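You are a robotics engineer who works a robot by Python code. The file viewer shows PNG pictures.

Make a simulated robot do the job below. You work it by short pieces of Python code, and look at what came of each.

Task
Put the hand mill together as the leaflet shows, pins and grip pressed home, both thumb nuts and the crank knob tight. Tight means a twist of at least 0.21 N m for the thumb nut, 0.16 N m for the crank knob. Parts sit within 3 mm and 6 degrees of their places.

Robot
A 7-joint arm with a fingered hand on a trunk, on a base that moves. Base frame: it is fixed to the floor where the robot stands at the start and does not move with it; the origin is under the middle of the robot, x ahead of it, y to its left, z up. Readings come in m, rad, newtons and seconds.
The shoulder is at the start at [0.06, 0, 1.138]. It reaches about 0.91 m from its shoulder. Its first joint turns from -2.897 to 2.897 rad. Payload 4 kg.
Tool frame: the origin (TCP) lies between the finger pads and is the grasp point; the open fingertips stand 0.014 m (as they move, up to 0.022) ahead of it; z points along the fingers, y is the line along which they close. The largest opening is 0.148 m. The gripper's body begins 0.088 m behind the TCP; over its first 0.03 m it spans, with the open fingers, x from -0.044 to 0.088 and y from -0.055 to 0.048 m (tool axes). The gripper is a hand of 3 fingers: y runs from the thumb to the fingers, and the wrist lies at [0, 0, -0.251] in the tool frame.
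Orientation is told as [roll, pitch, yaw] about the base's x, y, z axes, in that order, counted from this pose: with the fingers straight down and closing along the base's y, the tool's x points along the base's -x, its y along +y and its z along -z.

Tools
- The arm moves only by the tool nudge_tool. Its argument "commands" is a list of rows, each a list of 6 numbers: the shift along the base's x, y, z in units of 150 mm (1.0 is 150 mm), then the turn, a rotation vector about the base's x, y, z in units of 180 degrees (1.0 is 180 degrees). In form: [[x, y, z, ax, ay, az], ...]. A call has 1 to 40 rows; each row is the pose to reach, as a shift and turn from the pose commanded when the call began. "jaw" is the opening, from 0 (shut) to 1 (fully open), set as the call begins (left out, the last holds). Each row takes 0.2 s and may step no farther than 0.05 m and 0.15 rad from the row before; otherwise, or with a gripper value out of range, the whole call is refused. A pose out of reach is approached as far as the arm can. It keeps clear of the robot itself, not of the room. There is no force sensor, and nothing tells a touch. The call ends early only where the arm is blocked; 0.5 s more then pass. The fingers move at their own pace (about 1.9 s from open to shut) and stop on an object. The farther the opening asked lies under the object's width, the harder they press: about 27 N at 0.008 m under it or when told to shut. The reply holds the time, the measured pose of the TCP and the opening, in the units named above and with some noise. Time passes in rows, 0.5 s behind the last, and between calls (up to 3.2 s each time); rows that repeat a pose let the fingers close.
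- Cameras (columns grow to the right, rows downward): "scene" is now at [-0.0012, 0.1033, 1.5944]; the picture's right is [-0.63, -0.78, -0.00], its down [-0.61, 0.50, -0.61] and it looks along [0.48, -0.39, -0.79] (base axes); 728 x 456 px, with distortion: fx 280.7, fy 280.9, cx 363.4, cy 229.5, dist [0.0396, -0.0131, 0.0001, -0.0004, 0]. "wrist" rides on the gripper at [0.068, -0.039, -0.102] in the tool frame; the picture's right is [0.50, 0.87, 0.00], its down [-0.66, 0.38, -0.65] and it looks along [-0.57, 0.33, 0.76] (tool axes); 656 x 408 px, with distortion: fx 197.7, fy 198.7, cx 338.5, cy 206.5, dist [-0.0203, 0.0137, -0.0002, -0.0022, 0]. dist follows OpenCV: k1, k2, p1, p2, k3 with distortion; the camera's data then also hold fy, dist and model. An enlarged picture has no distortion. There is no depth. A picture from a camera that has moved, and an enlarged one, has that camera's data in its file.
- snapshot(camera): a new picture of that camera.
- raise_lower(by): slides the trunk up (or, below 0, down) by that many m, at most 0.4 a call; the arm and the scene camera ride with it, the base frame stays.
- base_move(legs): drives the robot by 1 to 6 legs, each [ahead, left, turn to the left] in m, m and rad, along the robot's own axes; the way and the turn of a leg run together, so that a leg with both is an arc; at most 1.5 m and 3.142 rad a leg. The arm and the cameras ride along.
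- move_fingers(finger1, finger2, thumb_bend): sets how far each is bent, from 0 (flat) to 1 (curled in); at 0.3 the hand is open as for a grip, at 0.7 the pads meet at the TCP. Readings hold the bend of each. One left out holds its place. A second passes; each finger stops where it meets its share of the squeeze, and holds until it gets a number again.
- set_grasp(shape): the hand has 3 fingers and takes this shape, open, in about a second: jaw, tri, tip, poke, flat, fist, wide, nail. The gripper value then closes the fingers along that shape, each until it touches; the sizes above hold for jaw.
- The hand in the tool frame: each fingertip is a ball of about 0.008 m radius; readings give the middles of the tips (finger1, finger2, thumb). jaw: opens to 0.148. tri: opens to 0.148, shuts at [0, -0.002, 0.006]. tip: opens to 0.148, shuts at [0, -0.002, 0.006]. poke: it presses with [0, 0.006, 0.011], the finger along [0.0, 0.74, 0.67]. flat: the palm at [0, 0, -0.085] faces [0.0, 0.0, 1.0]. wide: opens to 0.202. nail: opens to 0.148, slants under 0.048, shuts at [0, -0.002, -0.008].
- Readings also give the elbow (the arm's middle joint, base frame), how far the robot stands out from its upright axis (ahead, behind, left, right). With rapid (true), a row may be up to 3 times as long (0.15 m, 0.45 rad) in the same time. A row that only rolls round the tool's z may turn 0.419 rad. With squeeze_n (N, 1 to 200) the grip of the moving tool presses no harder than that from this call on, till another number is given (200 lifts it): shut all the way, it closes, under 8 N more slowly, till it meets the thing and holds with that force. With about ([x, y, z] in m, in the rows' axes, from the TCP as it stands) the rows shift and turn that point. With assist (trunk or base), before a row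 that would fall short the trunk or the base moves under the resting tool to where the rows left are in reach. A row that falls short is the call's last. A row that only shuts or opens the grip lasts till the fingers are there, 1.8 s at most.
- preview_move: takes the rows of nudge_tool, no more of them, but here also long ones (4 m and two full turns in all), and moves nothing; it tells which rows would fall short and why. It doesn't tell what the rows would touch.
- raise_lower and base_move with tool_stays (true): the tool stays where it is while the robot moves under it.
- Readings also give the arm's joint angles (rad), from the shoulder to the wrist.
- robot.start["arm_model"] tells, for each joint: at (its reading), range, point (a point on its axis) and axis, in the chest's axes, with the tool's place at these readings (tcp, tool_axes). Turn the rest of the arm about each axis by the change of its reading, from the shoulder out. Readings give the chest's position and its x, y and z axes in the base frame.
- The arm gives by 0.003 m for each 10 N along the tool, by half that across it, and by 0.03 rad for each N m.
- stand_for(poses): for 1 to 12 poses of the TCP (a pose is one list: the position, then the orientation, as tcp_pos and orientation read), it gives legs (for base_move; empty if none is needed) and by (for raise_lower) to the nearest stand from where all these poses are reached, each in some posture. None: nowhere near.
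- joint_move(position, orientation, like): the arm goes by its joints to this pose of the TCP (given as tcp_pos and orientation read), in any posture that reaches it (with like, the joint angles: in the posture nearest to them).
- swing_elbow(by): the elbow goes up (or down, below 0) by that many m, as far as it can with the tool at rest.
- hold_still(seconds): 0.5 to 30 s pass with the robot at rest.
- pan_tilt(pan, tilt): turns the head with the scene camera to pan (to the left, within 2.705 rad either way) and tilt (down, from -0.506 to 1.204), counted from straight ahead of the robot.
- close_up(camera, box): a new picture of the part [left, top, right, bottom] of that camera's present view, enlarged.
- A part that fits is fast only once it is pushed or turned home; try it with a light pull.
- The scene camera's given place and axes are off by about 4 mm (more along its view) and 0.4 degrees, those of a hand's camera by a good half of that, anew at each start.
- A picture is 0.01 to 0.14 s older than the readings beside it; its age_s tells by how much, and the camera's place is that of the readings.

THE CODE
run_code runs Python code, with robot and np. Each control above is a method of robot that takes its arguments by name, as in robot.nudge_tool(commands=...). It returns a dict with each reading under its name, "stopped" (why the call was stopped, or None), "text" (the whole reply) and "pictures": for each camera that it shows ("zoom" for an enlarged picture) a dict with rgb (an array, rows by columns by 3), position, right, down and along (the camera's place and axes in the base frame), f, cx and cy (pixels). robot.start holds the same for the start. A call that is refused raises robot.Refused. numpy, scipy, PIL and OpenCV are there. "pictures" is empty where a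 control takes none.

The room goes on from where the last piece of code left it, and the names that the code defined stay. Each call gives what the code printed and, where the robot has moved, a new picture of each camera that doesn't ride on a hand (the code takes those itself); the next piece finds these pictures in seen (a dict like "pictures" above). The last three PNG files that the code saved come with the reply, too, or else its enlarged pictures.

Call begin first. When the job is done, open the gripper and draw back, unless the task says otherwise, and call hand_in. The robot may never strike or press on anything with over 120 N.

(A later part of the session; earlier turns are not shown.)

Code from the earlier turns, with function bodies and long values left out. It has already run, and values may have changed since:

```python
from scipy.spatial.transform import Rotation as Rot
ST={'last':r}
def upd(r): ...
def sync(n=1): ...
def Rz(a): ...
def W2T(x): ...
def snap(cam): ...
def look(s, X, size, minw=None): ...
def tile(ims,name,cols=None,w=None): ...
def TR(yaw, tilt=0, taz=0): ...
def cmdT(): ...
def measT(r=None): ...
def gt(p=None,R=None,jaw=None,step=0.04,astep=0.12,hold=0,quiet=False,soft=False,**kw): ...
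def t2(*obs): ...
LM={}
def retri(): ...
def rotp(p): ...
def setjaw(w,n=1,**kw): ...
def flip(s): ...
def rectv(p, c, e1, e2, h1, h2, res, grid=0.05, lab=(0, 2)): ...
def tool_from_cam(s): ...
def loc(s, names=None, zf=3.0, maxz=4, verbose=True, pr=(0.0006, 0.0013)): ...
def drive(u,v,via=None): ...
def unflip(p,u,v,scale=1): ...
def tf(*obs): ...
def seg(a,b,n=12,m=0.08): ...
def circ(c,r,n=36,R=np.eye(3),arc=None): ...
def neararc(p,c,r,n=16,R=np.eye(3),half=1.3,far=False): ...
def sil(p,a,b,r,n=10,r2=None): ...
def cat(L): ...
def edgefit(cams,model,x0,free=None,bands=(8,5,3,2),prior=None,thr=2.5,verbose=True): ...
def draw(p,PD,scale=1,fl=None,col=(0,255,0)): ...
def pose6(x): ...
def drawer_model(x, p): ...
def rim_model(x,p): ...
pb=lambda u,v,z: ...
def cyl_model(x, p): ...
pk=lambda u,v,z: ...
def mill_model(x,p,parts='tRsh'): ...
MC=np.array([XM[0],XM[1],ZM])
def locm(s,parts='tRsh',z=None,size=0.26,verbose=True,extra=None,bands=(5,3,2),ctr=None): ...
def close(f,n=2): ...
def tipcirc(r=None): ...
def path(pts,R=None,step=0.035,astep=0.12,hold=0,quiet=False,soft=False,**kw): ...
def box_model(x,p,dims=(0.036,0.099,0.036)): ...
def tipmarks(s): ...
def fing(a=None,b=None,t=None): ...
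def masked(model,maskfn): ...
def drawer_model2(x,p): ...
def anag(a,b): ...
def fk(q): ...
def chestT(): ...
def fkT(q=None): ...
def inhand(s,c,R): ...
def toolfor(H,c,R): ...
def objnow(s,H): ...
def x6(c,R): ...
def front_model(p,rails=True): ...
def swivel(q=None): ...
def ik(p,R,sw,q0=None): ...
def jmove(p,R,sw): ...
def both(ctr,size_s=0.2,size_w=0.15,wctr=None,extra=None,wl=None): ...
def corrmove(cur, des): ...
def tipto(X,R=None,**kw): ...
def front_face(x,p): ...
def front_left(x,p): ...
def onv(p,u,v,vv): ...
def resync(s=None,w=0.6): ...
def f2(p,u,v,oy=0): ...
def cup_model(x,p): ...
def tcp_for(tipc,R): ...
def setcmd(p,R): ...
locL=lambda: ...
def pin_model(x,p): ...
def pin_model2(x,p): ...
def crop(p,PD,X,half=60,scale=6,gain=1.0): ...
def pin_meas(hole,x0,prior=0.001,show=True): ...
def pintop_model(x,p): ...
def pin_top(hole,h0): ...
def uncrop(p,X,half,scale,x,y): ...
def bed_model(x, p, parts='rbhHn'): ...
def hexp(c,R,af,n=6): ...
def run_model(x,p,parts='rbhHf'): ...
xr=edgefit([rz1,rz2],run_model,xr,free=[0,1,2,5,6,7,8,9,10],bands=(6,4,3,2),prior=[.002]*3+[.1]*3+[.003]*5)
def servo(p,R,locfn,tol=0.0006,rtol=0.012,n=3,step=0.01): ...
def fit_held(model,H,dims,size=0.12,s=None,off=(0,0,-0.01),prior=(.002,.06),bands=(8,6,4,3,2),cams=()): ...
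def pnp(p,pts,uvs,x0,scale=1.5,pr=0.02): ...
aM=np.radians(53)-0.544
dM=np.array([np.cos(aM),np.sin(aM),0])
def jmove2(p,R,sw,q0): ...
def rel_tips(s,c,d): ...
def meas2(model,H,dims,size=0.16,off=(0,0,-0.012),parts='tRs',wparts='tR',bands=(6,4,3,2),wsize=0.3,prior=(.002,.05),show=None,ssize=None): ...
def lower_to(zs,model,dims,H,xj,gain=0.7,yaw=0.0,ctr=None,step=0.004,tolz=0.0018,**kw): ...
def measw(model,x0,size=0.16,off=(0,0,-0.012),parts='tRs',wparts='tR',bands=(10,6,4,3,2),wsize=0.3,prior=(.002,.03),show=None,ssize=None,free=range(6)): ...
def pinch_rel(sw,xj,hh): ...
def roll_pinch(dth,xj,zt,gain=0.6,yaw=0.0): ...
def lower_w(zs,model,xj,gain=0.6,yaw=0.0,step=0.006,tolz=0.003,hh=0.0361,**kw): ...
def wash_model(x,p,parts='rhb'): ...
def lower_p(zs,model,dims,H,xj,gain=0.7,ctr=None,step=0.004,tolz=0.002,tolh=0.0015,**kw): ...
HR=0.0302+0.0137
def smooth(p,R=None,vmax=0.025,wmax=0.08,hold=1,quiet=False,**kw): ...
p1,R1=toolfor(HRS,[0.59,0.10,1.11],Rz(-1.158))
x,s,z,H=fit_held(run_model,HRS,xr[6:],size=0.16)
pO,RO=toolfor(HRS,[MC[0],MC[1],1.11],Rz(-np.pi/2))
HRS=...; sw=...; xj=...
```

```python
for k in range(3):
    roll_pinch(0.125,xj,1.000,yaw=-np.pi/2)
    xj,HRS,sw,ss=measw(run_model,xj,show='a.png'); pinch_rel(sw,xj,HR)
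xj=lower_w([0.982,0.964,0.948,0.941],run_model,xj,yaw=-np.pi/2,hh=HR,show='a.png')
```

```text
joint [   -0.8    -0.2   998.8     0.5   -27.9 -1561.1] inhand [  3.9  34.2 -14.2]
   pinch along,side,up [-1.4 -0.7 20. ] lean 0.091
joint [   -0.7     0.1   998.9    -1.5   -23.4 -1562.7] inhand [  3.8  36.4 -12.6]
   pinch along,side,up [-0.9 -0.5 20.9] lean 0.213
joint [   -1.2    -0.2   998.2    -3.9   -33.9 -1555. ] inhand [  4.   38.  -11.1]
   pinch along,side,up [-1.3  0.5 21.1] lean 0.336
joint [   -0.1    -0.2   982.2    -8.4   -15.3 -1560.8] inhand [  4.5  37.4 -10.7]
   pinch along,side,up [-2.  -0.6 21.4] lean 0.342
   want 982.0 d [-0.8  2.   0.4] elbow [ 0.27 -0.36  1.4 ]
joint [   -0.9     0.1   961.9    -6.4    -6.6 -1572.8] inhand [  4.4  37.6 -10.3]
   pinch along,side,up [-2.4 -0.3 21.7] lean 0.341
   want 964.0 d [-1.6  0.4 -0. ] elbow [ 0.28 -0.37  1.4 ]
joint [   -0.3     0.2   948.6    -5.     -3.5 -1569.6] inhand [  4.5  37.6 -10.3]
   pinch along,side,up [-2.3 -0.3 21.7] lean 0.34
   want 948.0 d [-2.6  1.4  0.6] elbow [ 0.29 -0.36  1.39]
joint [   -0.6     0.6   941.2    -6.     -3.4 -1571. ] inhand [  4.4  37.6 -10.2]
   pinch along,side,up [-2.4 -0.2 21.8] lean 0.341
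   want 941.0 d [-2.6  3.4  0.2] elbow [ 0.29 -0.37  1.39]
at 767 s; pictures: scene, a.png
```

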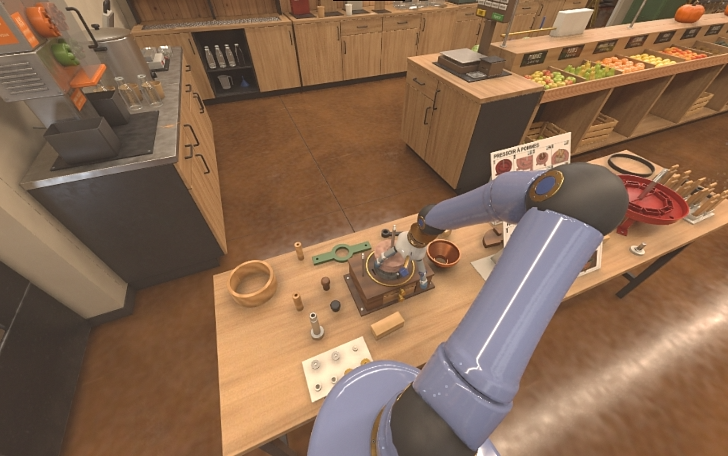

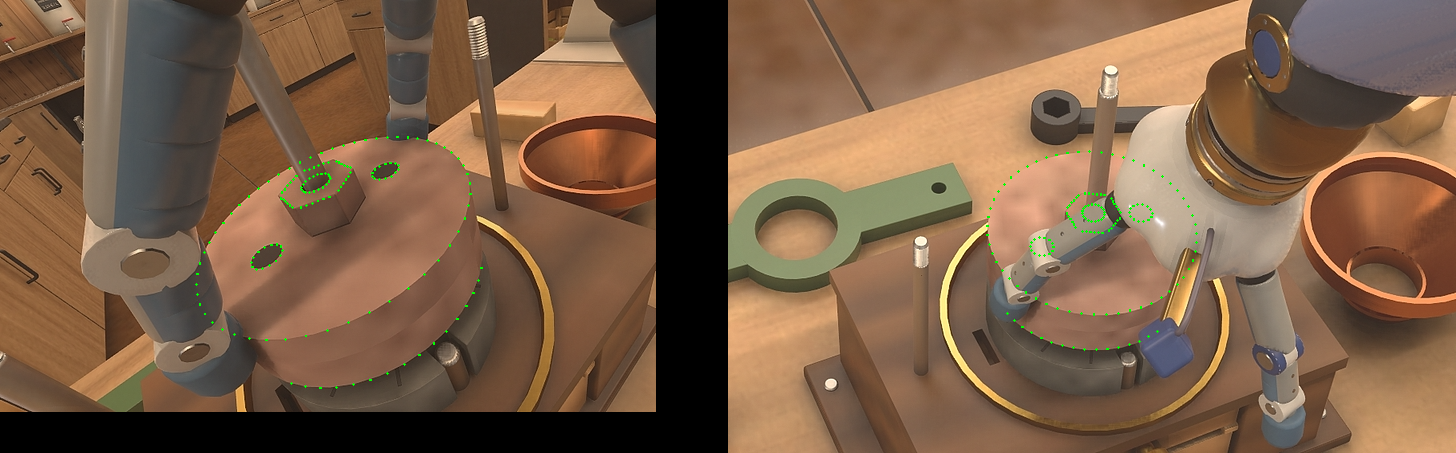

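```python
xj=lower_w([0.938,0.935,0.932,0.929,0.926,0.9235,0.922],run_model,xj,yaw=-np.pi/2,hh=HR,show='a.png',step=0.003,tolz=0.0018,gain=0.4)
```

```text
joint [    0.4    -0.2   937.6    -5.9    -2.8 -1569.1] inhand [  4.5  37.5 -10.2]
   pinch along,side,up [-2.3 -0.3 21.9] lean 0.34
   want 938.0 d [-3.   2.1  0.1] elbow [ 0.29 -0.37  1.39]
joint [    0.2    -0.4   934.8   -12.1    13.1 -1570.1] inhand [ 4.4 37.8 -9.9]
   pinch along,side,up [-2.7 -0.2 22. ] lean 0.34
   want 935.0 d [-2.6  1.9  0.1] elbow [ 0.29 -0.37  1.39]
joint [    0.3     0.8   931.7    -6.9    -1.8 -1574. ] inhand [  4.2  37.3 -10. ]
   pinch along,side,up [-2.2 -0.  22.1] lean 0.341
   want 932.0 d [-2.3  2.9  0.9] elbow [ 0.3  -0.37  1.38]
joint [    0.4     0.7   928.9   -12.2    17.2 -1569.1] inhand [ 4.2 37.7 -9.6]
   pinch along,side,up [-2.7 -0.  22.3] lean 0.34
   want 929.0 d [-2.4  2.   1.8] elbow [ 0.3  -0.37  1.38]
joint [    0.7    -0.    925.8    -8.      6.3 -1571.9] inhand [ 4.3 37.5 -9.7]
   pinch along,side,up [-2.4 -0.  22.3] lean 0.34
   want 926.0 d [-2.8  1.8 -0.7] elbow [ 0.3  -0.37  1.38]
joint [   -0.6    -0.5   923.8    -7.1     1.1 -1572.4] inhand [ 4.3 37.4 -9.8]
   pinch along,side,up [-2.3 -0.1 22.2] lean 0.341
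   want 923.5 d [-2.9  2.6  0.8] elbow [ 0.3  -0.37  1.38]
joint [   -0.3    -0.6   923.8    -5.7    -0.3 -1570.7] inhand [  4.3  37.5 -10.1]
   pinch along,side,up [-2.2 -0.1 21.9] lean 0.343
   want 922.0 d [-2.7  2.2  2.1] elbow [ 0.3  -0.37  1.38]
STOP
at 771 s; pictures: scene, a.png
```

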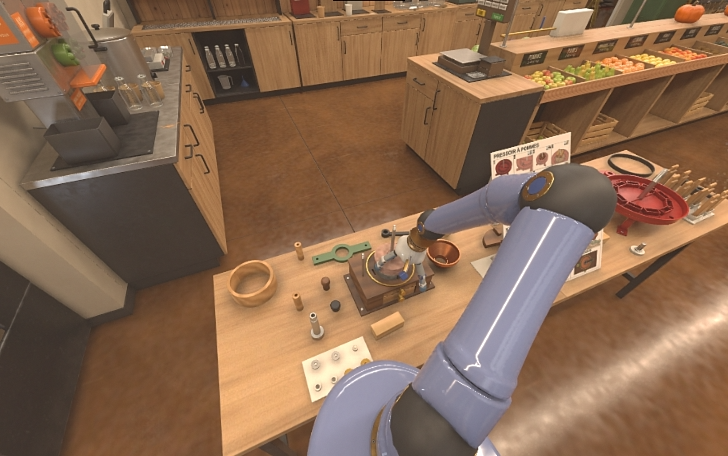

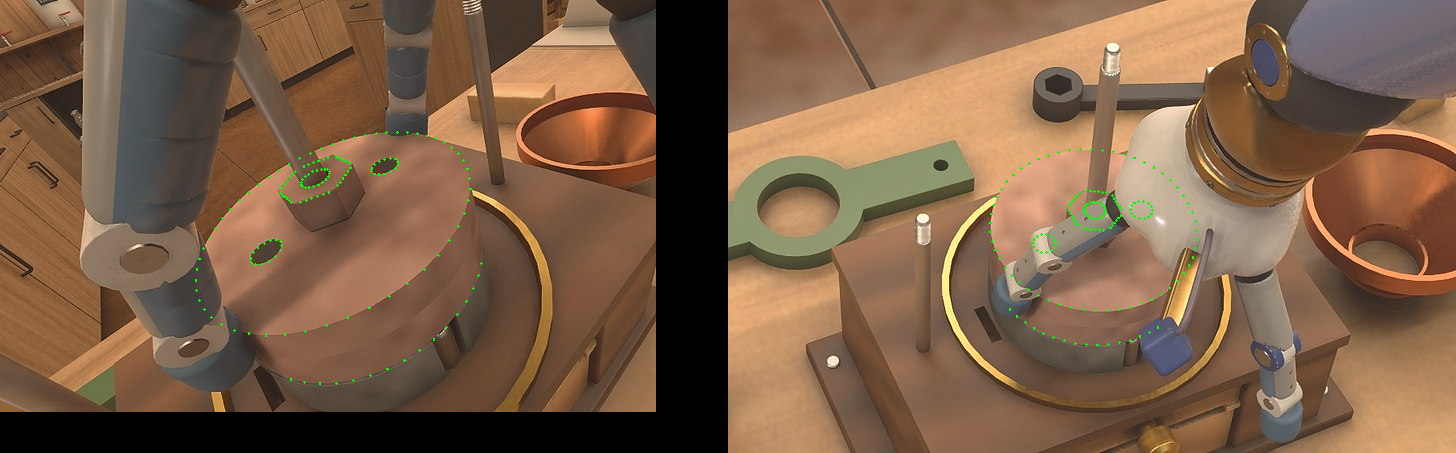

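```python
fing(0.30,0.31)
p,R=cmdT(); gt(p+[0,0,0.05],R,step=0.015,hold=1)
x0=np.r_[MC[0],MC[1],0.9238,0,0,-np.pi/2,xr[6:]]
xRun,_,sw,ss=measw(run_model,x0,show='a.png',bands=(5,3,2))
p,R=cmdT(); gt(p+[0,0,0.05]-0.06*dM,R,step=0.03)
p,R=cmdT(); gt(p+[-0.01,0.04,0.09],TR(aM-np.pi/2),step=0.03)
upd(robot.set_grasp(shape='jaw'))
```

```text
bend [0.25, 0.31, 0.22] [[77.2, 39.9, 4.6], [-67.4, 38.7, 8.3], [-0.5, -103.7, -8.0]]
t=773.6 pT=[ 602.216 -347.7843 951.4  ] d=[-1.9696 2.5522 1.1083] dR=[-1.0804 -4.7205 3.2989] yaw=-72.2 w=0.1469 q=[1.285, 0.684, 0.887, 2.049, -0.644, 0.44, -0.339]
joint [    0.1    -0.7   923.8    -0.7    -1.9 -1564.9] inhand [ 4.2 20.9 35.7]
t=774.8 pT=[ 547.0182 -371.8287 1003.3  ] d=[-1.4704 0.8201 3.0083] dR=[-1.931  1.2974 7.1632] yaw=-72.0 w=0.147 q=[1.628, 0.579, 1.131, 2.128, -0.501, 0.56, -0.541]
t=776.7 pT=[ 536.6536 -331.9385 1094.8  ] d=[-1.835  0.7103 4.5083] dR=[-0.1994 3.156  7.6733] yaw=-67.7 w=0.147 q=[1.443, 0.424, 1.203, 1.895, -0.44, 1.127, -0.463]
at 778 s; pictures: scene, a.png
```

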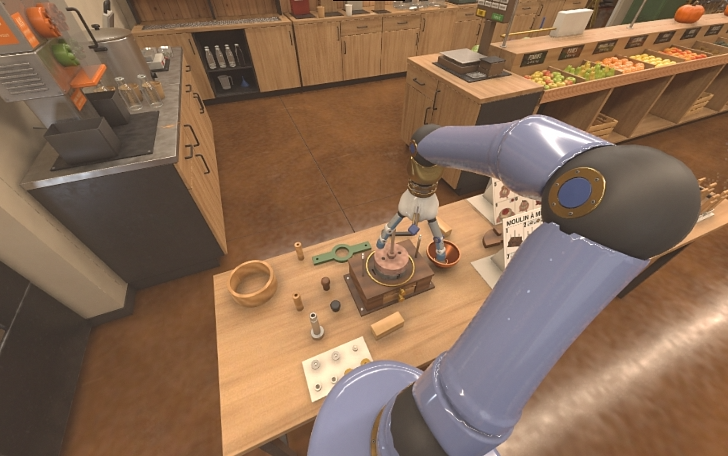

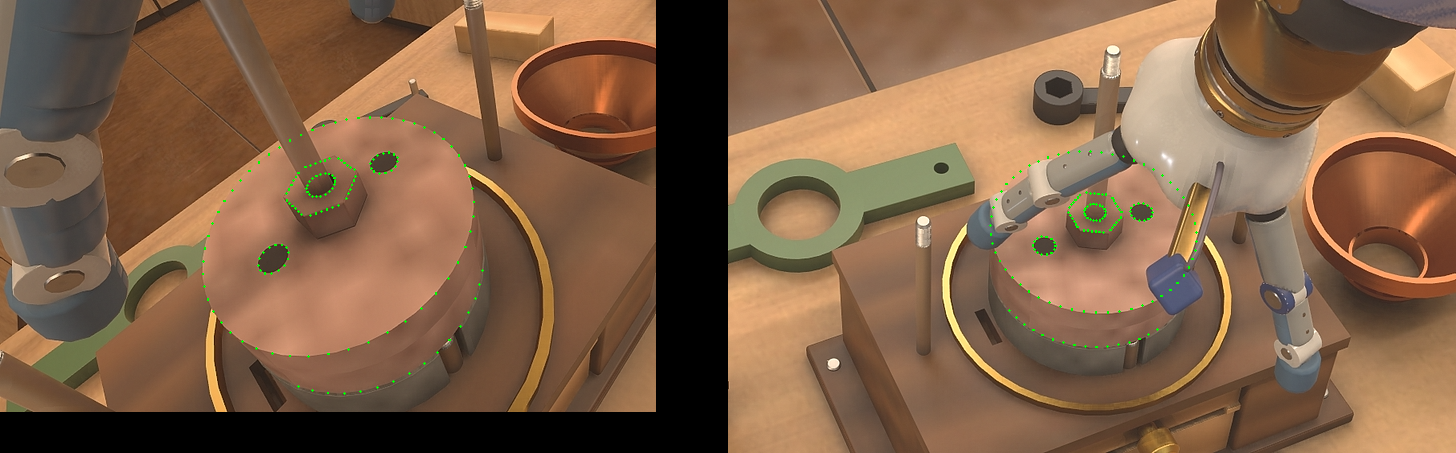

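```python
r=upd(robot.base_move(legs=[[-0.07,-0.03,0.0]],tool_stays=True)); sync(); print(r['stopped'],W2T(r['chest position']))
RS_=TR(np.radians(-30)); SL=np.array([0.5462,-0.0490,0.880])
path([([0.53,-0.12,1.06],RS_),(SL+[-0.01,0,0.05],RS_)],step=0.04,hold=1,jaw=0.45)
upd(robot.pan_tilt(pan=0.0,tilt=0.9))
s1=locL(); z1=look(s1,SL-[0,0,0.04],0.15); z1b=look(s1,SL,0.05)
ss=loc(snap('scene'),verbose=False); zs=look(ss,SL-[0,0,0.06],0.16)
tile([draw(z1,np.zeros((0,3))),draw(z1b,np.zeros((0,3))),zs],'a.png',cols=2)
```

```text
None [ 0.052  -0.1785  1.1534]
t=782.9 pT=[536.9927 -50.3063 930.4  ] d=[ 0.7927 -1.3063 0.4  ] dR=[ 0.7273 -2.7333 -3.4992] yaw=-30.2 w=0.0658 q=[0.412, 0.826, 0.944, 1.897, -0.869, 0.894, -0.063]
at 784 s; pictures: scene, a.png
```

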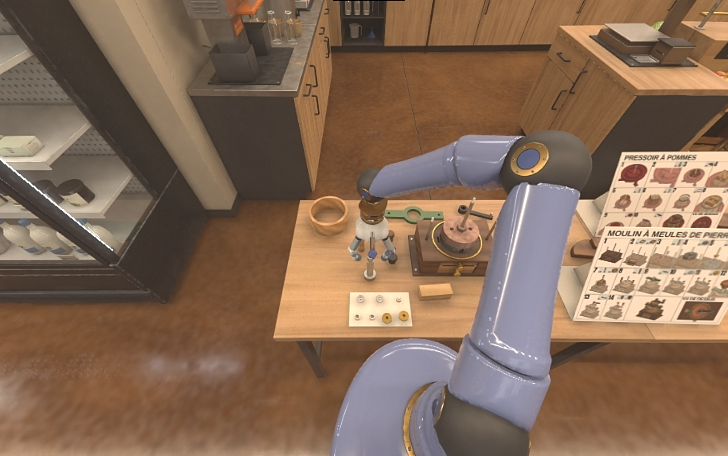

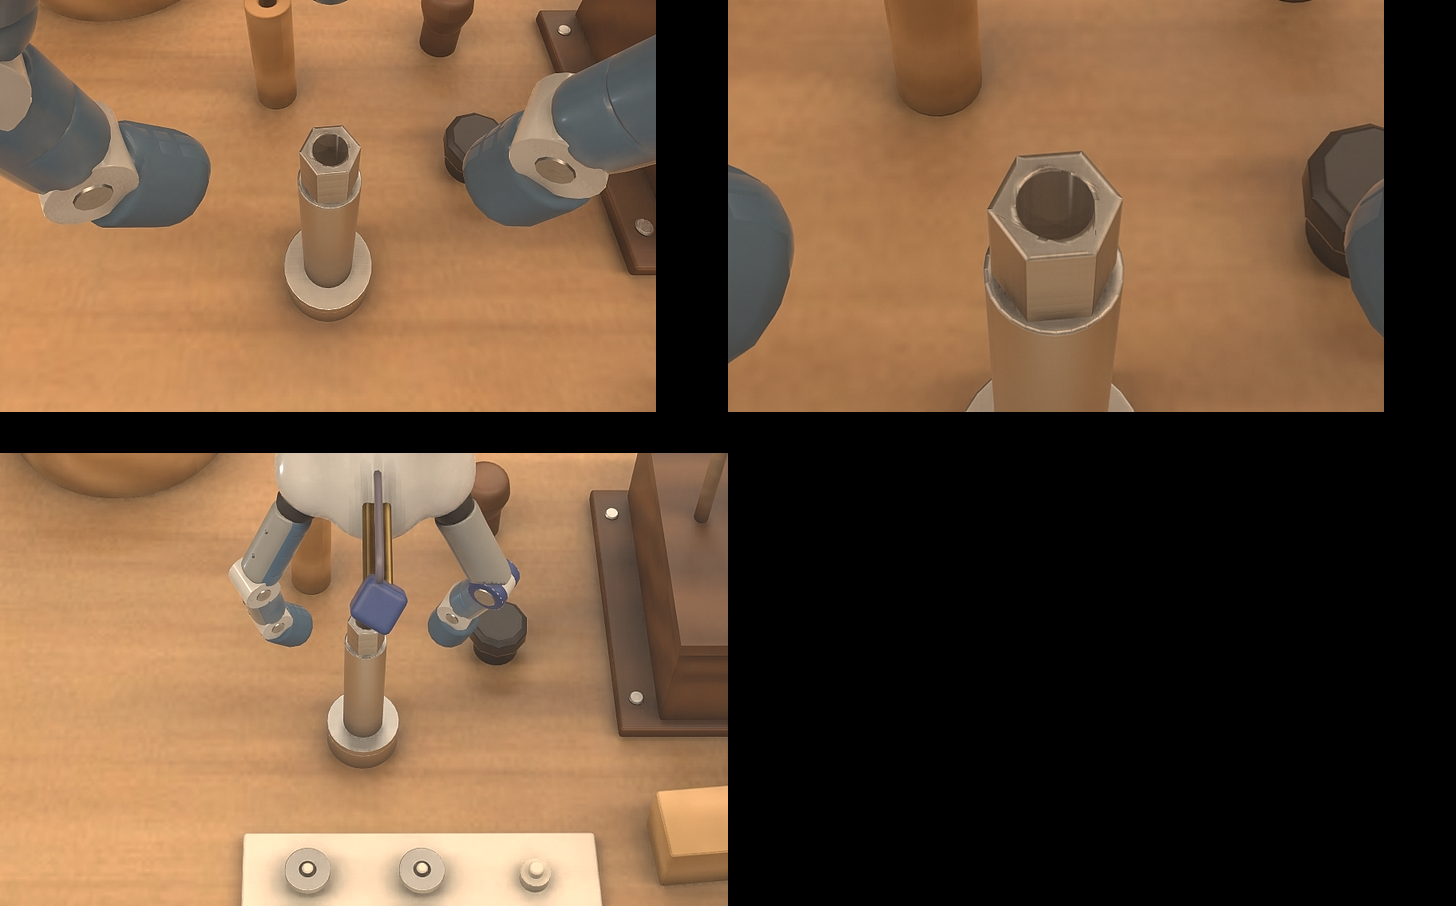

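```python
def slv_model(x,p,parts='Hhstfb'):
    c,R=pose6(x);af,hl,rt,rf,df,L_=x[6:12];a=R[:,2];L=[]
    if 'H' in parts: L+=hexp(c,R,af)
    if 'h' in parts: L.append(circ(c,0.00575,16,R))
    if 's' in parts: L.append(neararc(p,c-a*hl,rt,10,R,1.2))
    if 't' in parts: L.append(sil(p,c-a*(hl+0.003),c-a*(df-0.01),rt,10))
    if 'f' in parts: L.append(neararc(p,c-a*df,rf,24,R,2.1))
    if 'b' in parts: L.append(neararc(p,c-a*L_,rf,12,R,0.9))
    return cat(L)
gt(SL+[-0.03,0.035,0.02],TR(np.radians(-60)),hold=1,jaw=0.5,step=0.02)
s2=locL(); z2=look(s2,SL-[0,0,0.045],0.14)
x0=np.r_[SL,0,0,np.radians(33),0.017,0.02,0.011,0.021,0.102,0.120]
xS=edgefit([z1,z1b,z2,zs],slv_model,x0,free=[0,1,2,5,6,7,8,9,10,11],bands=(10,8,6,4,3,2),prior=[.002]*3+[.02,.02,.2]+[.01]*6)
tile([draw(z,slv_model(xS,z)) for z in (z1,z1b,z2,zs)],'a.png',cols=2)
```

```text
t=785.8 pT=[517.1088 -15.6606 899.9  ] d=[ 0.9088 -1.6606 -0.1  ] dR=[-3.465 -1.9984 -0.9024] yaw=-60.1 w=0.0735 q=[0.211, 0.799, 0.768, 1.929, -0.815, 0.757, 0.517]
fit [545.95 -48.87 880.24   0.     0.   608.84  16.67  19.12  10.93  19.79 102.34 121.46] inl [0.91, 0.49, 0.82, 0.7]
at 786 s; pictures: scene, a.png
```

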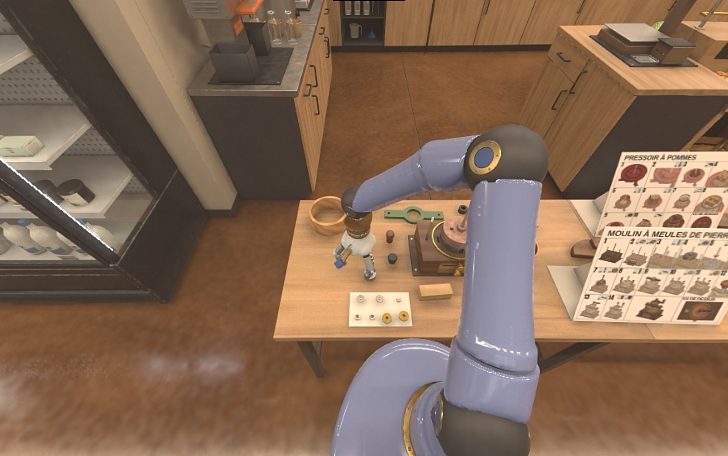

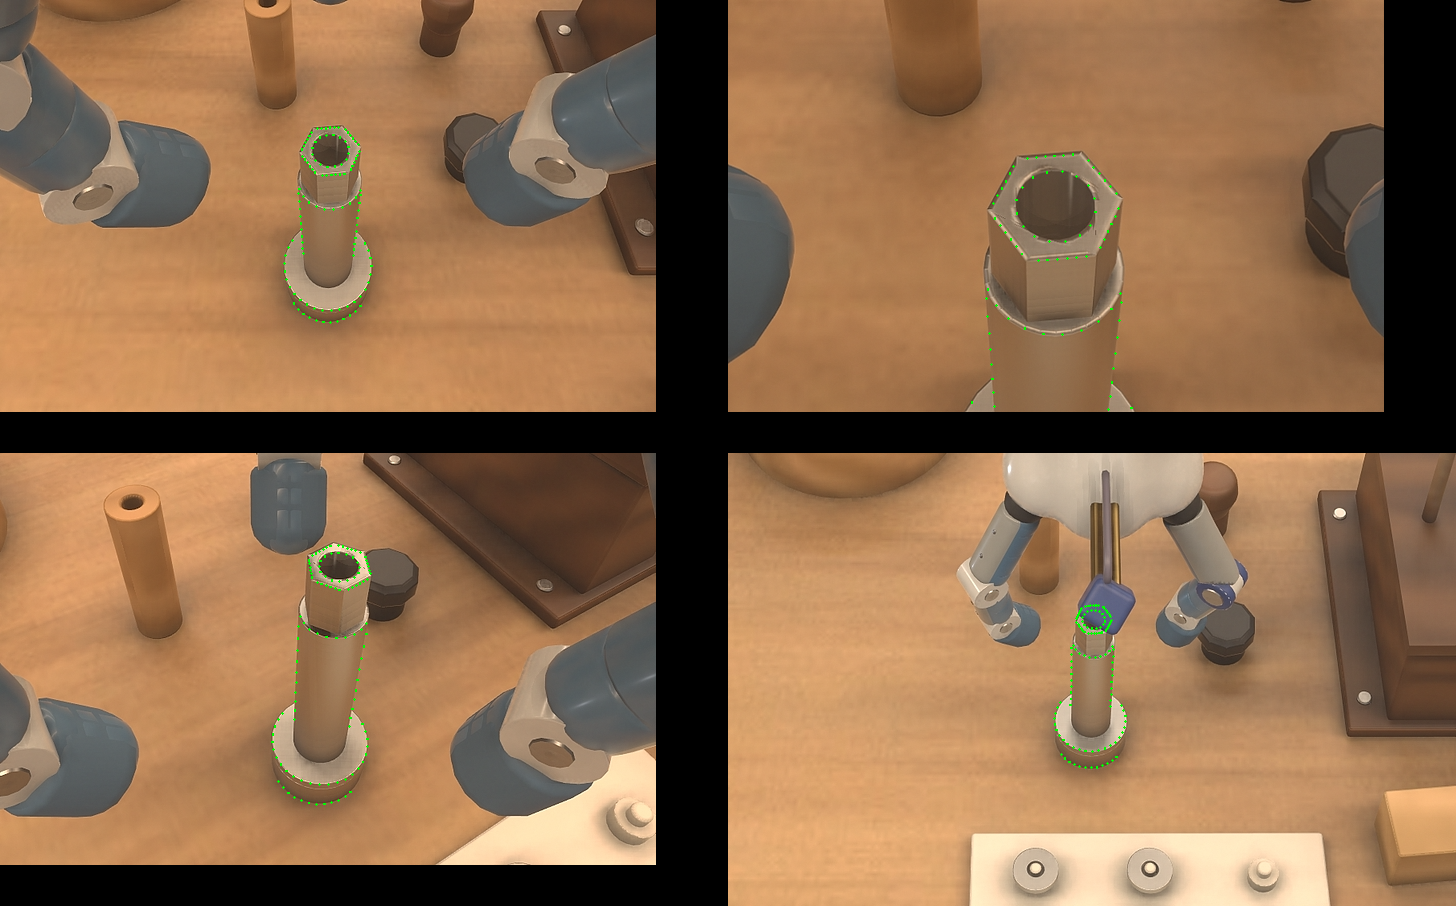

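```python
xS[11]=0.1205
RS_=TR(np.radians(-35)); pS_=np.array([xS[0],xS[1],0.851])
gt(pS_+[0,0,0.055],RS_,jaw=0.04/0.148,hold=1,step=0.02)
s=servo(pS_+[0,0,0.055],RS_,locL,n=2,tol=0.001)
gt(pS_,RS_,step=0.015,hold=1)
s=servo(pS_,RS_,locL,n=3)
close(12,n=3)
LM.pop('sleeve',None)
s=locL(); z=look(s,SL-[0,0,0.045],0.14)
x=edgefit([z],slv_model,xS,free=range(6),bands=(8,6,4,3,2),prior=[.002]*3+[.03]*3+[1]*6)
HSL=inhand(s,*pose6(x)); im1=draw(z,slv_model(x,z))
p,R=cmdT(); gt(p+[0,0,0.015],R,step=0.005,hold=1)
x,s,z,HSL=fit_held(slv_model,HSL,xS[6:],size=0.14,s=locL(),off=(0,0,-0.045)); print(HSL[0]*1000)
tile([im1,draw(z,slv_model(x,z))],'a.png')
```

```text
t=787.2 pT=[542.6929 -50.2228 905.9  ] d=[-3.2547 -1.3512 -0.1  ] dR=[ 0.8194 -0.5733 0.7652] yaw=-35.0 w=0.0397 q=[0.36, 0.867, 0.871, 1.868, -0.887, 0.852, 0.017]
 servo err [-1.84 -0.35 -0.66] [-0.1 -0.2  0.2]
 servo err [ 0.15 -0.31  0.77] [-1.3 -0.3 -1.6]
t=788.9 pT=[547.2752 -48.0681 853.2  ] d=[1.3276 0.8036 2.2  ] dR=[ 1.1482 1.6376 -1.2348] yaw=-35.1 w=0.0422 q=[0.302, 0.972, 0.784, 1.845, -0.984, 0.775, 0.077]
 servo err [1.07 0.18 0.57] [-1.2  1.6 -1.3]
 servo err [ 0.13 -1.32  0.75] [ 0.1 -0.8 -1.7]
 servo err [-0.38 -0.1  -0.92] [-0.2  0.7 -1.7]
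closed w 0.0188 [[ 14.    7.7   4.2]
 [-14.    8.4   5.1]
 [ -0.4 -15.6   4.9]]
fit [546.93 -49.08 879.83   0.76   8.32 611.56  16.67  19.12  10.93  19.79 102.34 120.5 ] inl [0.85]
t=793.4 pT=[546.7948 -48.2067 866.9  ] d=[1.2273 0.7656 1.8208] dR=[ 0.   0.   -1.2348] yaw=-35.1 w=0.018 q=[0.314, 0.939, 0.803, 1.857, -0.958, 0.791, 0.065]
fit [547.51 -48.81 894.76   7.88  26.65 587.84  16.67  19.12  10.93  19.79 102.34 120.5 ] inl [0.83]
[ -2.2731   0.8731 -29.5843]
at 793 s; pictures: scene, a.png
```

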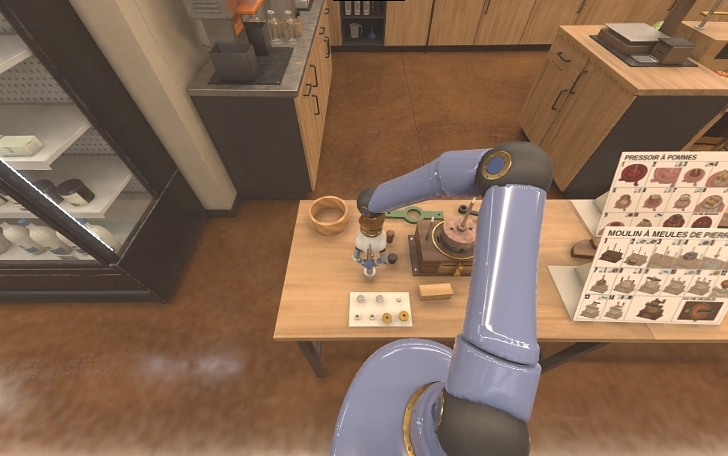

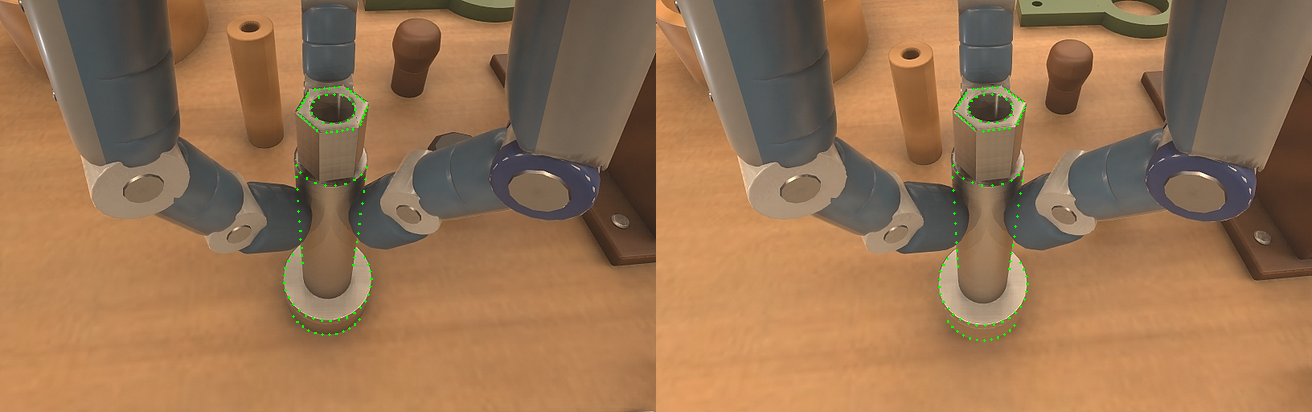

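```python
p1,R1=toolfor(HSL,[0.546,-0.06,1.19],Rz(0.4))
smooth(p1,R1,vmax=0.04)
x,s,z,HSL=fit_held(slv_model,HSL,xS[6:],size=0.14,off=(0,0,-0.045)); print(HSL[0]*1000)
pO,RO=toolfor(HSL,[MC[0],MC[1],1.187],Rz(0.006))
smooth(pO,RO,vmax=0.035)
upd(robot.pan_tilt(pan=-0.35,tilt=0.75))
KS=dict(size=0.14,off=(0,0,-0.05),wparts='tR',bands=(8,6,4,3,2),show='a.png',ssize=0.2,prior=(0.002,0.03))
xj,HSL,sw,ss=meas2(slv_model,HSL,xS[6:],**KS)
```

```text
t=796.4 pT=[ 544.2252 -58.4193 1161.1  ] d=[-0.3114 1.022  0.743 ] dR=[ 3.9617 -2.9148 2.8324] yaw=-45.7 w=0.0187 q=[0.581, 0.483, 1.187, 1.6, -0.483, 1.354, -0.105]
fit [ 545.96  -60.67 1191.75    6.98    9.76  396.5    16.67   19.12   10.93   19.79  102.34  120.5 ] inl [0.77]
[ -2.9506   1.11   -29.8271]
t=799.5 pT=[ 628.7947 -331.6852 1155.4  ] d=[-0.3666 0.7922 -1.6657] dR=[-2.9267 3.406  6.2395] yaw=-67.7 w=0.0186 q=[0.801, 0.702, 0.958, 1.194, -0.595, 1.485, -0.316]
wrist [  -2.5    2.4 1186.6  -16.8   -2.5    8.7] joint [  -2.5    2.3 1186.6  -16.8   -2.4    6.4] inhand [ -2.    1.2 -30.1]
at 801 s; pictures: scene, a.png
```

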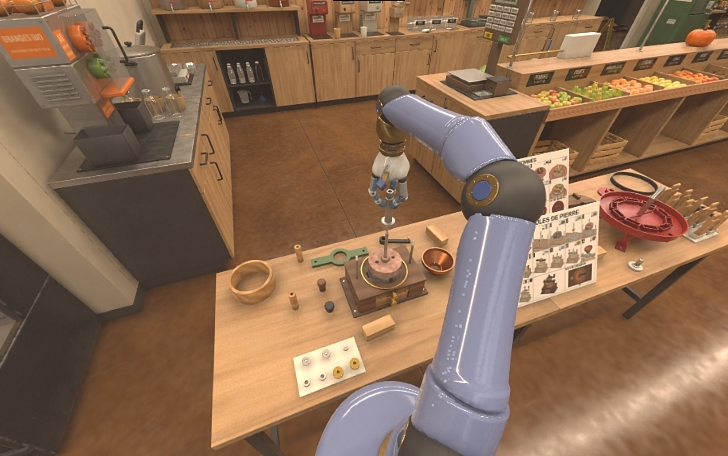

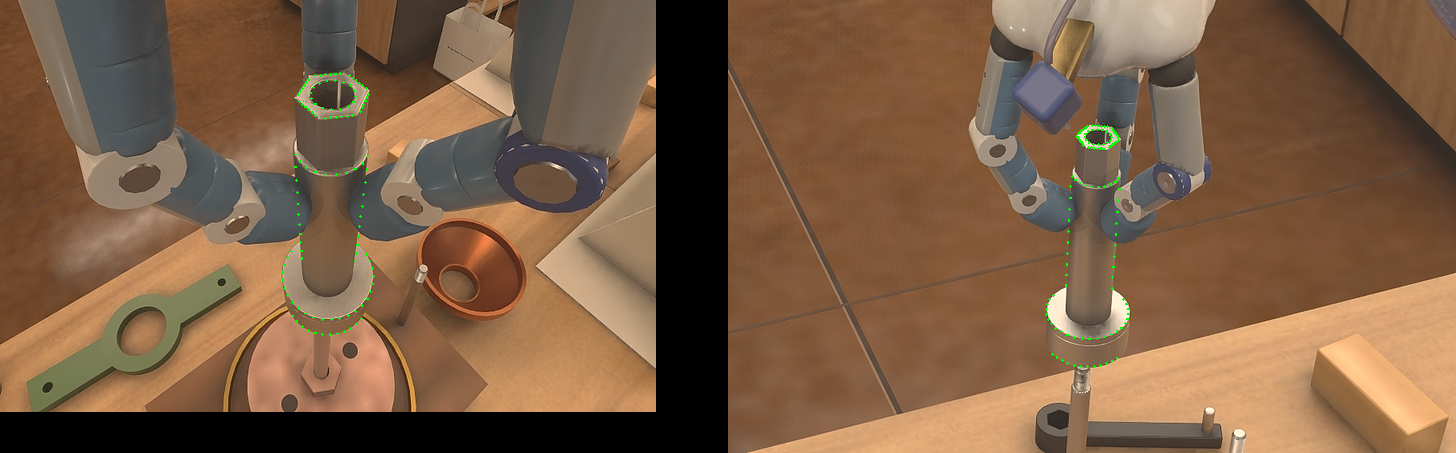

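```python
def lower_ref(zs,model,dims,H,xj,depth,gain=0.7,rgain=0.5,yaw=None,ctr=None,step=0.004,tolz=0.002,tolh=0.003,**kw):
    ctr=MC if ctr is None else np.array(ctr)
    for zt in zs:
        c,Rc=pose6(xj); e=c-Rc[:,2]*depth; des=e+gain*(ctr-e); des[2]=zt-depth
        rv=np.array([-xj[3],-xj[4],0 if yaw is None else yaw-xj[5]])*rgain
        p,R=corrmove((e,Rc),(des,Rot.from_rotvec(rv).as_matrix()@Rc)); r=gt(p,R,step=step,hold=1,quiet=True)
        H0=H; xj,H,sw,ss=meas2(model,H,dims,**kw)
        c,Rc=pose6(xj); e=c-Rc[:,2]*depth
        print('   want',round(zt*1000,1),'d',((measT()[0]-cmdT()[0])*1000).round(1),'mouth off',((e-ctr)[:2]*1000).round(1))
        if xj[2]-zt>tolz or np.linalg.norm(H[0]-H0[0])>tolh: print('STOP'); break
    return xj,H
xj,HSL=lower_ref([1.175,1.165,1.157,1.153,1.149,1.144,1.139,1.135,1.130,1.122],slv_model,xS[6:],HSL,xj,0.106,yaw=0.006,tolz=0.0025,**KS)
```

```text
wrist [  -0.7   -0.7 1175.   -12.8   -3.6   11.8] joint [  -0.3   -1.  1174.6  -11.2   -1.5   12.7] inhand [ -1.8   1.1 -30.1]
   want 1175.0 d [-1.5 -0.3  0.1] mouth off [-0.2 -2.2]
wrist [   1.1   -0.  1166.6   -3.8    0.1    0.9] joint [   0.9    0.2 1166.8   -4.9   -1.5    1.2] inhand [ -1.8   1.4 -30.2]
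   want 1165.0 d [ 0.8 -1.6  0.1] mouth off [ 1.  -0.3]
wrist [   0.2    0.7 1156.2   -5.9  -24.1   -5.4] joint [   0.7    0.2 1155.6   -4.   -21.2   -5.5] inhand [ -1.4   0.5 -30.1]
   want 1157.0 d [ 0.8 -0.9  0.2] mouth off [ 2.9 -0.3]
wrist [  -0.5    1.4 1153.3   -2.2    7.4   16. ] joint [  -0.2    1.1 1152.7   -0.4    9.7   16.6] inhand [ -1.5   1.3 -29.9]
   want 1153.0 d [0.6 0.  0.1] mouth off [-1.2  1. ]
wrist [   0.     0.8 1149.8  -11.    -7.    17.2] joint [   0.4    0.4 1149.3  -10.    -4.2   14.7] inhand [ -1.2   1.1 -29.9]
   want 1149.0 d [0.6 0.1 0.5] mouth off [ 0.9 -0.7]
wrist [  -1.6    1.  1145.2   -3.   -11.3   -3.3] joint [  -1.8    1.2 1145.4   -4.2  -12.8   -4.2] inhand [ -1.2   0.9 -29.9]
   want 1144.0 d [ 0.4  0.5 -0.3] mouth off [-0.4  0.7]
wrist [   0.4   -0.4 1138.3    2.2   -2.1   -7.7] joint [   0.6   -0.7 1138.     3.2   -0.8   -7.3] inhand [ -1.3   0.9 -29.9]
   want 1139.0 d [1.3 0.5 0.2] mouth off [ 0.7 -0.3]
wrist [  -0.5   -1.6 1136.2    7.8    0.3   -3.7] joint [  -0.5   -1.5 1136.3    7.2   -0.4   -3.2] inhand [ -1.5   0.9 -29.9]
   want 1135.0 d [-0.5 -1.2  2.2] mouth off [-0.5 -0.7]
wrist [  -0.3    0.6 1129.3   -1.9   -0.9    8.6] joint [   0.     0.3 1128.9   -0.4    1.6    7.3] inhand [ -1.5   0.9 -29.9]
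   want 1130.0 d [-0.3 -1.6  1.8] mouth off [-0.1  0.2]
wrist [   1.3    0.2 1122.    -1.2    3.7    9.8] joint [   2.1   -0.6 1120.8    3.     8.5    7.9] inhand [ -1.5   0.9 -29.9]
   want 1122.0 d [ 1.2 -0.1  0.3] mouth off [ 1.2 -0.3]
at 811 s; pictures: scene, a.png
```

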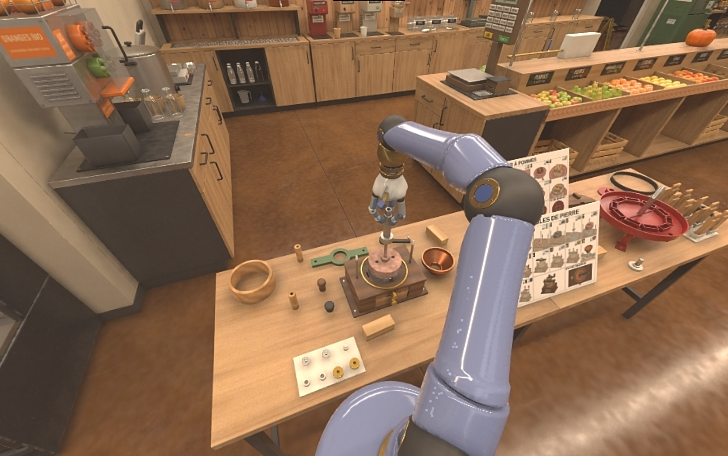

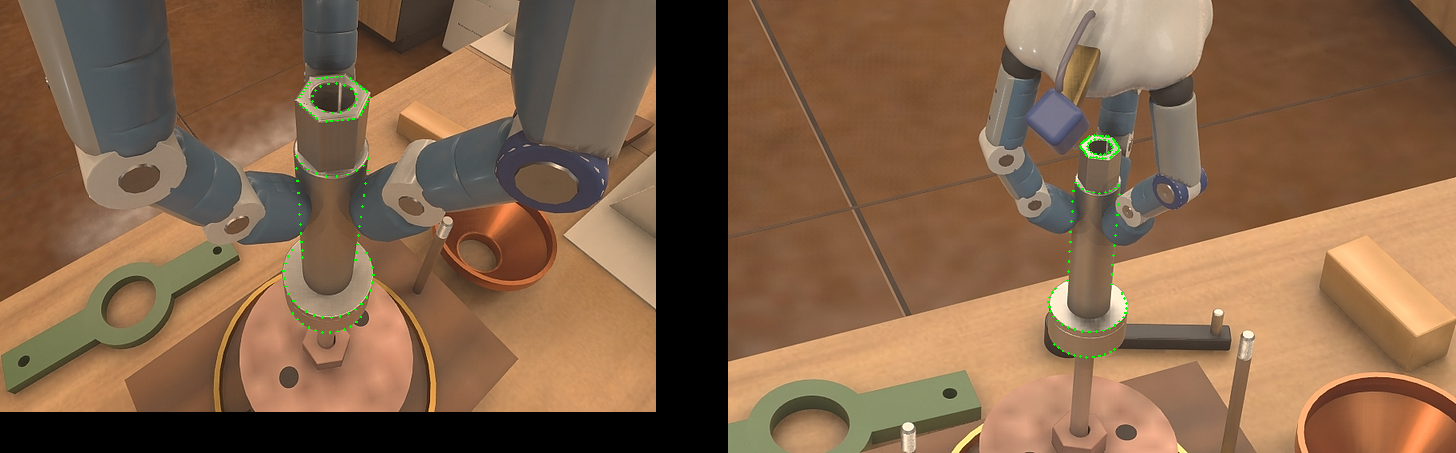

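```python
xj,HSL=lower_ref([1.108,1.090,1.070,1.055,1.047],slv_model,xS[6:],HSL,xj,0.05,yaw=0.006,rgain=0.3,gain=0.5,step=0.005,tolz=0.003,**KS)
xj,HSL=lower_ref([1.044,1.041,1.038,1.035,1.032,1.030],slv_model,xS[6:],HSL,xj,0.05,yaw=0.006,rgain=0.3,gain=0.5,step=0.003,tolz=0.002,**KS)
```

```text
wrist [   0.1    1.8 1108.1  -13.3   -0.9   12. ] joint [   0.2    1.8 1108.1  -12.9   -0.5   10.2] inhand [ -1.4   1.2 -29.8]
   want 1108.0 d [ 0.9  0.9 -0.3] mouth off [0.2 1.1]
wrist [  -0.5    0.  1090.4   -1.6   -2.9   12.1] joint [  -0.2   -0.4 1089.8    0.4   -0.7    9.5] inhand [ -1.7   1.1 -29.6]
   want 1090.0 d [-0.5 -1.   0.2] mouth off [-0.1 -0.3]
wrist [   0.3    0.2 1071.    -1.6   -3.4   13.2] joint [   0.7   -0.2 1070.4    0.6   -0.5    9.9] inhand [ -1.6   1.  -29.7]
   want 1070.0 d [ 1.1  1.1 -0.3] mouth off [ 0.7 -0.2]
wrist [  -0.5   -0.1 1055.2    6.8   -0.    10.5] joint [  -0.2   -0.4 1054.7    8.2    2.     4.5] inhand [ -1.8   1.3 -29.6]
   want 1055.0 d [ 0.8  0.5 -0.2] mouth off [-0.3 -0. ]
wrist [  -0.5    0.  1047.7    3.     3.4   11.2] joint [  -0.5    0.  1047.5    2.1    3.6    6.8] inhand [ -1.9   1.3 -29.6]
   want 1047.0 d [0.1 1.  0.4] mouth off [-0.7  0.1]
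wrist [  -0.8    0.4 1044.5    3.8   -3.3    8.7] joint [  -0.7    0.3 1044.5    3.9   -2.5    8.1] inhand [ -1.7   1.1 -30.1]
   want 1044.0 d [0.3 0.2 1. ] mouth off [-0.5  0.5]
wrist [   0.3   -0.3 1044.6    7.2    3.2    9.3] joint [   0.3   -0.3 1044.4    7.1    3.2    5.4] inhand [ -1.7   1.3 -30.6]
   want 1041.0 d [ 0.6 -0.3  3.6] mouth off [0.2 0.1]
STOP
at 820 s; pictures: scene, a.png
```

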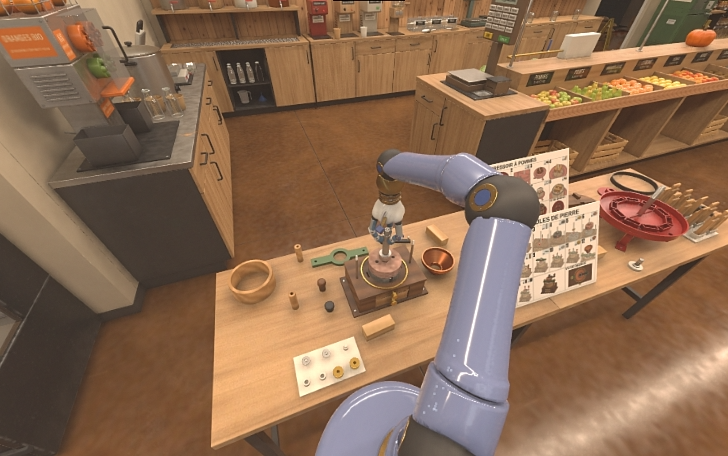

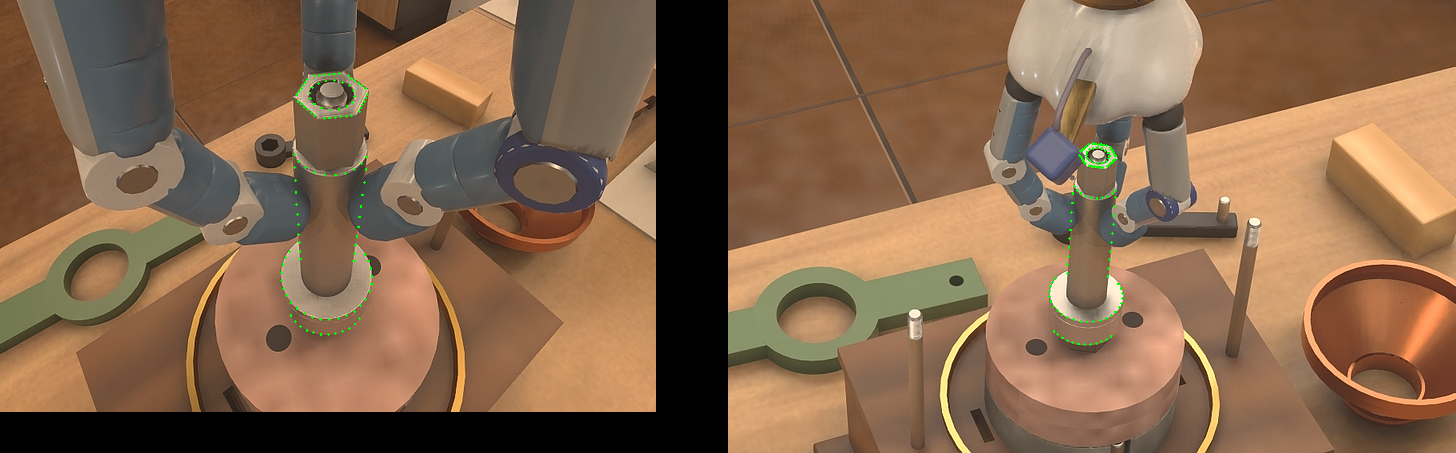

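```python
p,R=cmdT(); gt(p+[0,0,0.0045],R,hold=1,quiet=True)
xj,HSL,sw,ss=meas2(slv_model,HSL,xS[6:],**KS)
zw=look(sw,xRun[:3]-[0,0,0.012],0.16); zs=look(ss,xRun[:3]-[0,0,0.012],0.16)
xR2=edgefit([zw,zs],lambda x,p:run_model(x,p,'rf'),xRun,free=[0,1,5],bands=(5,3,2)); print((xR2[:2]-MC[:2])*1000,xR2[5])
xj,HSL=lower_ref([1.0455,1.0452,1.043],slv_model,xS[6:],HSL,xj,0.12,yaw=xR2[5]+np.pi/2,ctr=[xR2[0],xR2[1],0],rgain=0.6,gain=0.8,step=0.003,tolz=0.002,**KS)
```

```text
wrist [  -0.3    0.2 1045.6   -2.5   -8.7    2.2] joint [  -0.1    0.  1045.4   -1.3   -7.4    4.1] inhand [ -1.3   0.8 -29.6]
fit [  630.53  -334.32   923.76    -0.69    -1.91 -1563.68    54.9     30.24    25.77    13.72    29.03] inl [0.75, 0.95]
[ 0.0557 -0.4927] -1.5636766297417333
wrist [  -0.2    0.4 1045.5   -3.6   -7.9    4.7] joint [  -0.1    0.2 1045.3   -2.9   -7.1    8.2] inhand [ -1.3   0.9 -29.5]
   want 1045.5 d [1.5 1.  0.9] mouth off [0.7 0.4]
wrist [  -0.6   -0.2 1044.6   -0.4    1.5    7.7] joint [  -0.5   -0.3 1044.3    0.4    2.6    8.4] inhand [ -1.4   1.2 -29.6]
   want 1045.2 d [ 1.  -0.2  0.1] mouth off [-0.8  0.2]
wrist [   0.4   -1.  1044.6    5.2    8.4   12.2] joint [   0.6   -1.1 1044.4    5.3    9.1    8.9] inhand [ -1.5   1.2 -30. ]
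   want 1043.0 d [ 0.7  0.8 -0.7] mouth off [-0.6  0.1]
at 824 s; pictures: scene, a.png
```

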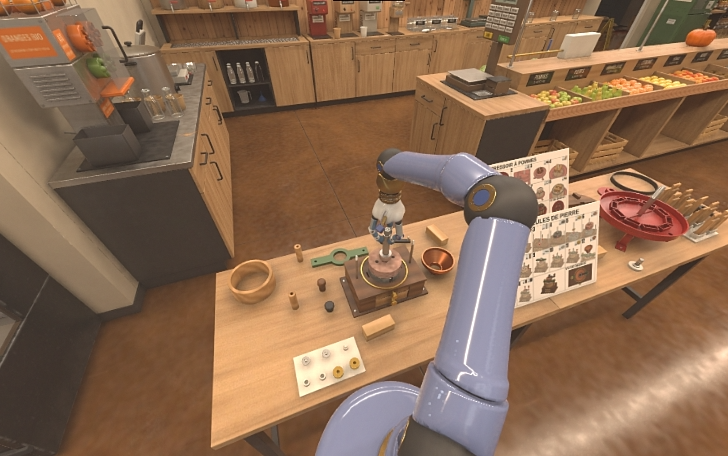

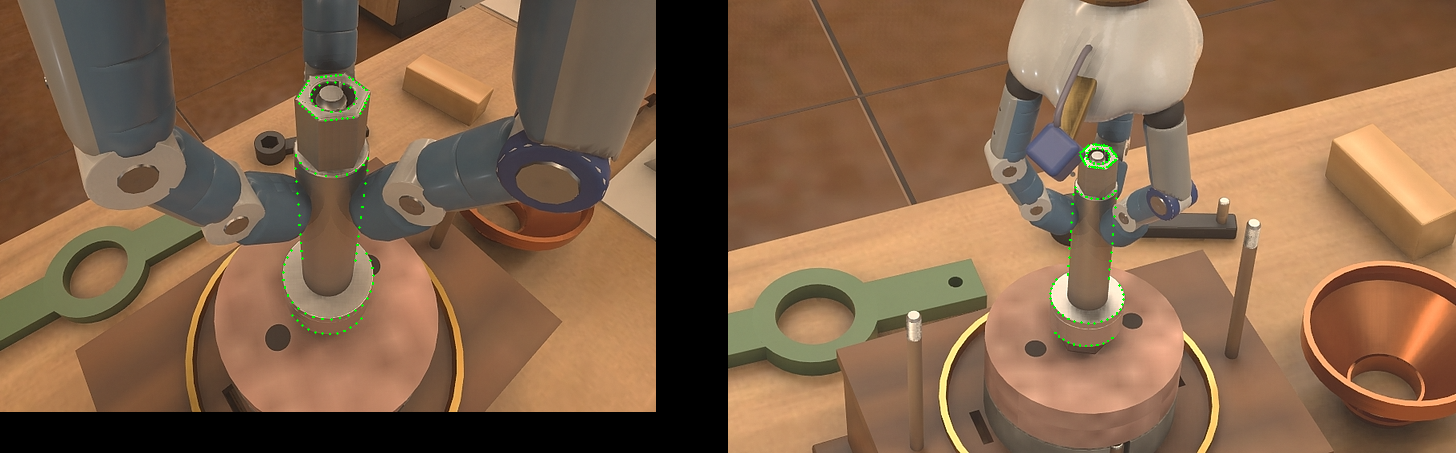

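```python
p,R=cmdT(); gt(p-[0,0,0.0006],R,hold=1,quiet=True)
p0_,R0_=cmdT(); c0_=np.array([xj[0],xj[1],0]); zref=xj[2]
for a in [0.05,0.10,0.0,-0.05,-0.10,-0.15,-0.2,-0.25,-0.3,-0.35,-0.4,-0.44,-0.48,-0.52,-0.56,-0.60,-0.65]:
    gt(c0_+Rz(a)@(p0_-c0_),Rz(a)@R0_,astep=0.03,hold=1,quiet=True)
    print(a,end=' '); xj,HSL,sw,ss=meas2(slv_model,HSL,xS[6:],**KS)
    if xj[2]<zref-0.0011: print('dropped'); break
```

```text
0.05 wrist [  -0.1   -0.7 1044.7    1.8    3.4   38.3] joint [   0.1   -0.8 1044.5    2.2    4.3   35.6] inhand [ -1.2   1.4 -30. ]
0.1 wrist [  -0.3   -0.8 1044.3    3.5   -2.6   84.7] joint [  -0.3   -0.8 1044.3    2.8   -2.7   84.2] inhand [ -1.3   1.3 -30. ]
0.0 wrist [   0.1   -0.6 1042.6    1.2    1.6    7.8] joint [   0.3   -0.9 1042.3    2.2    3.2   11.8] inhand [ -0.7   1.8 -29.7]
dropped
at 828 s; pictures: scene, a.png
```

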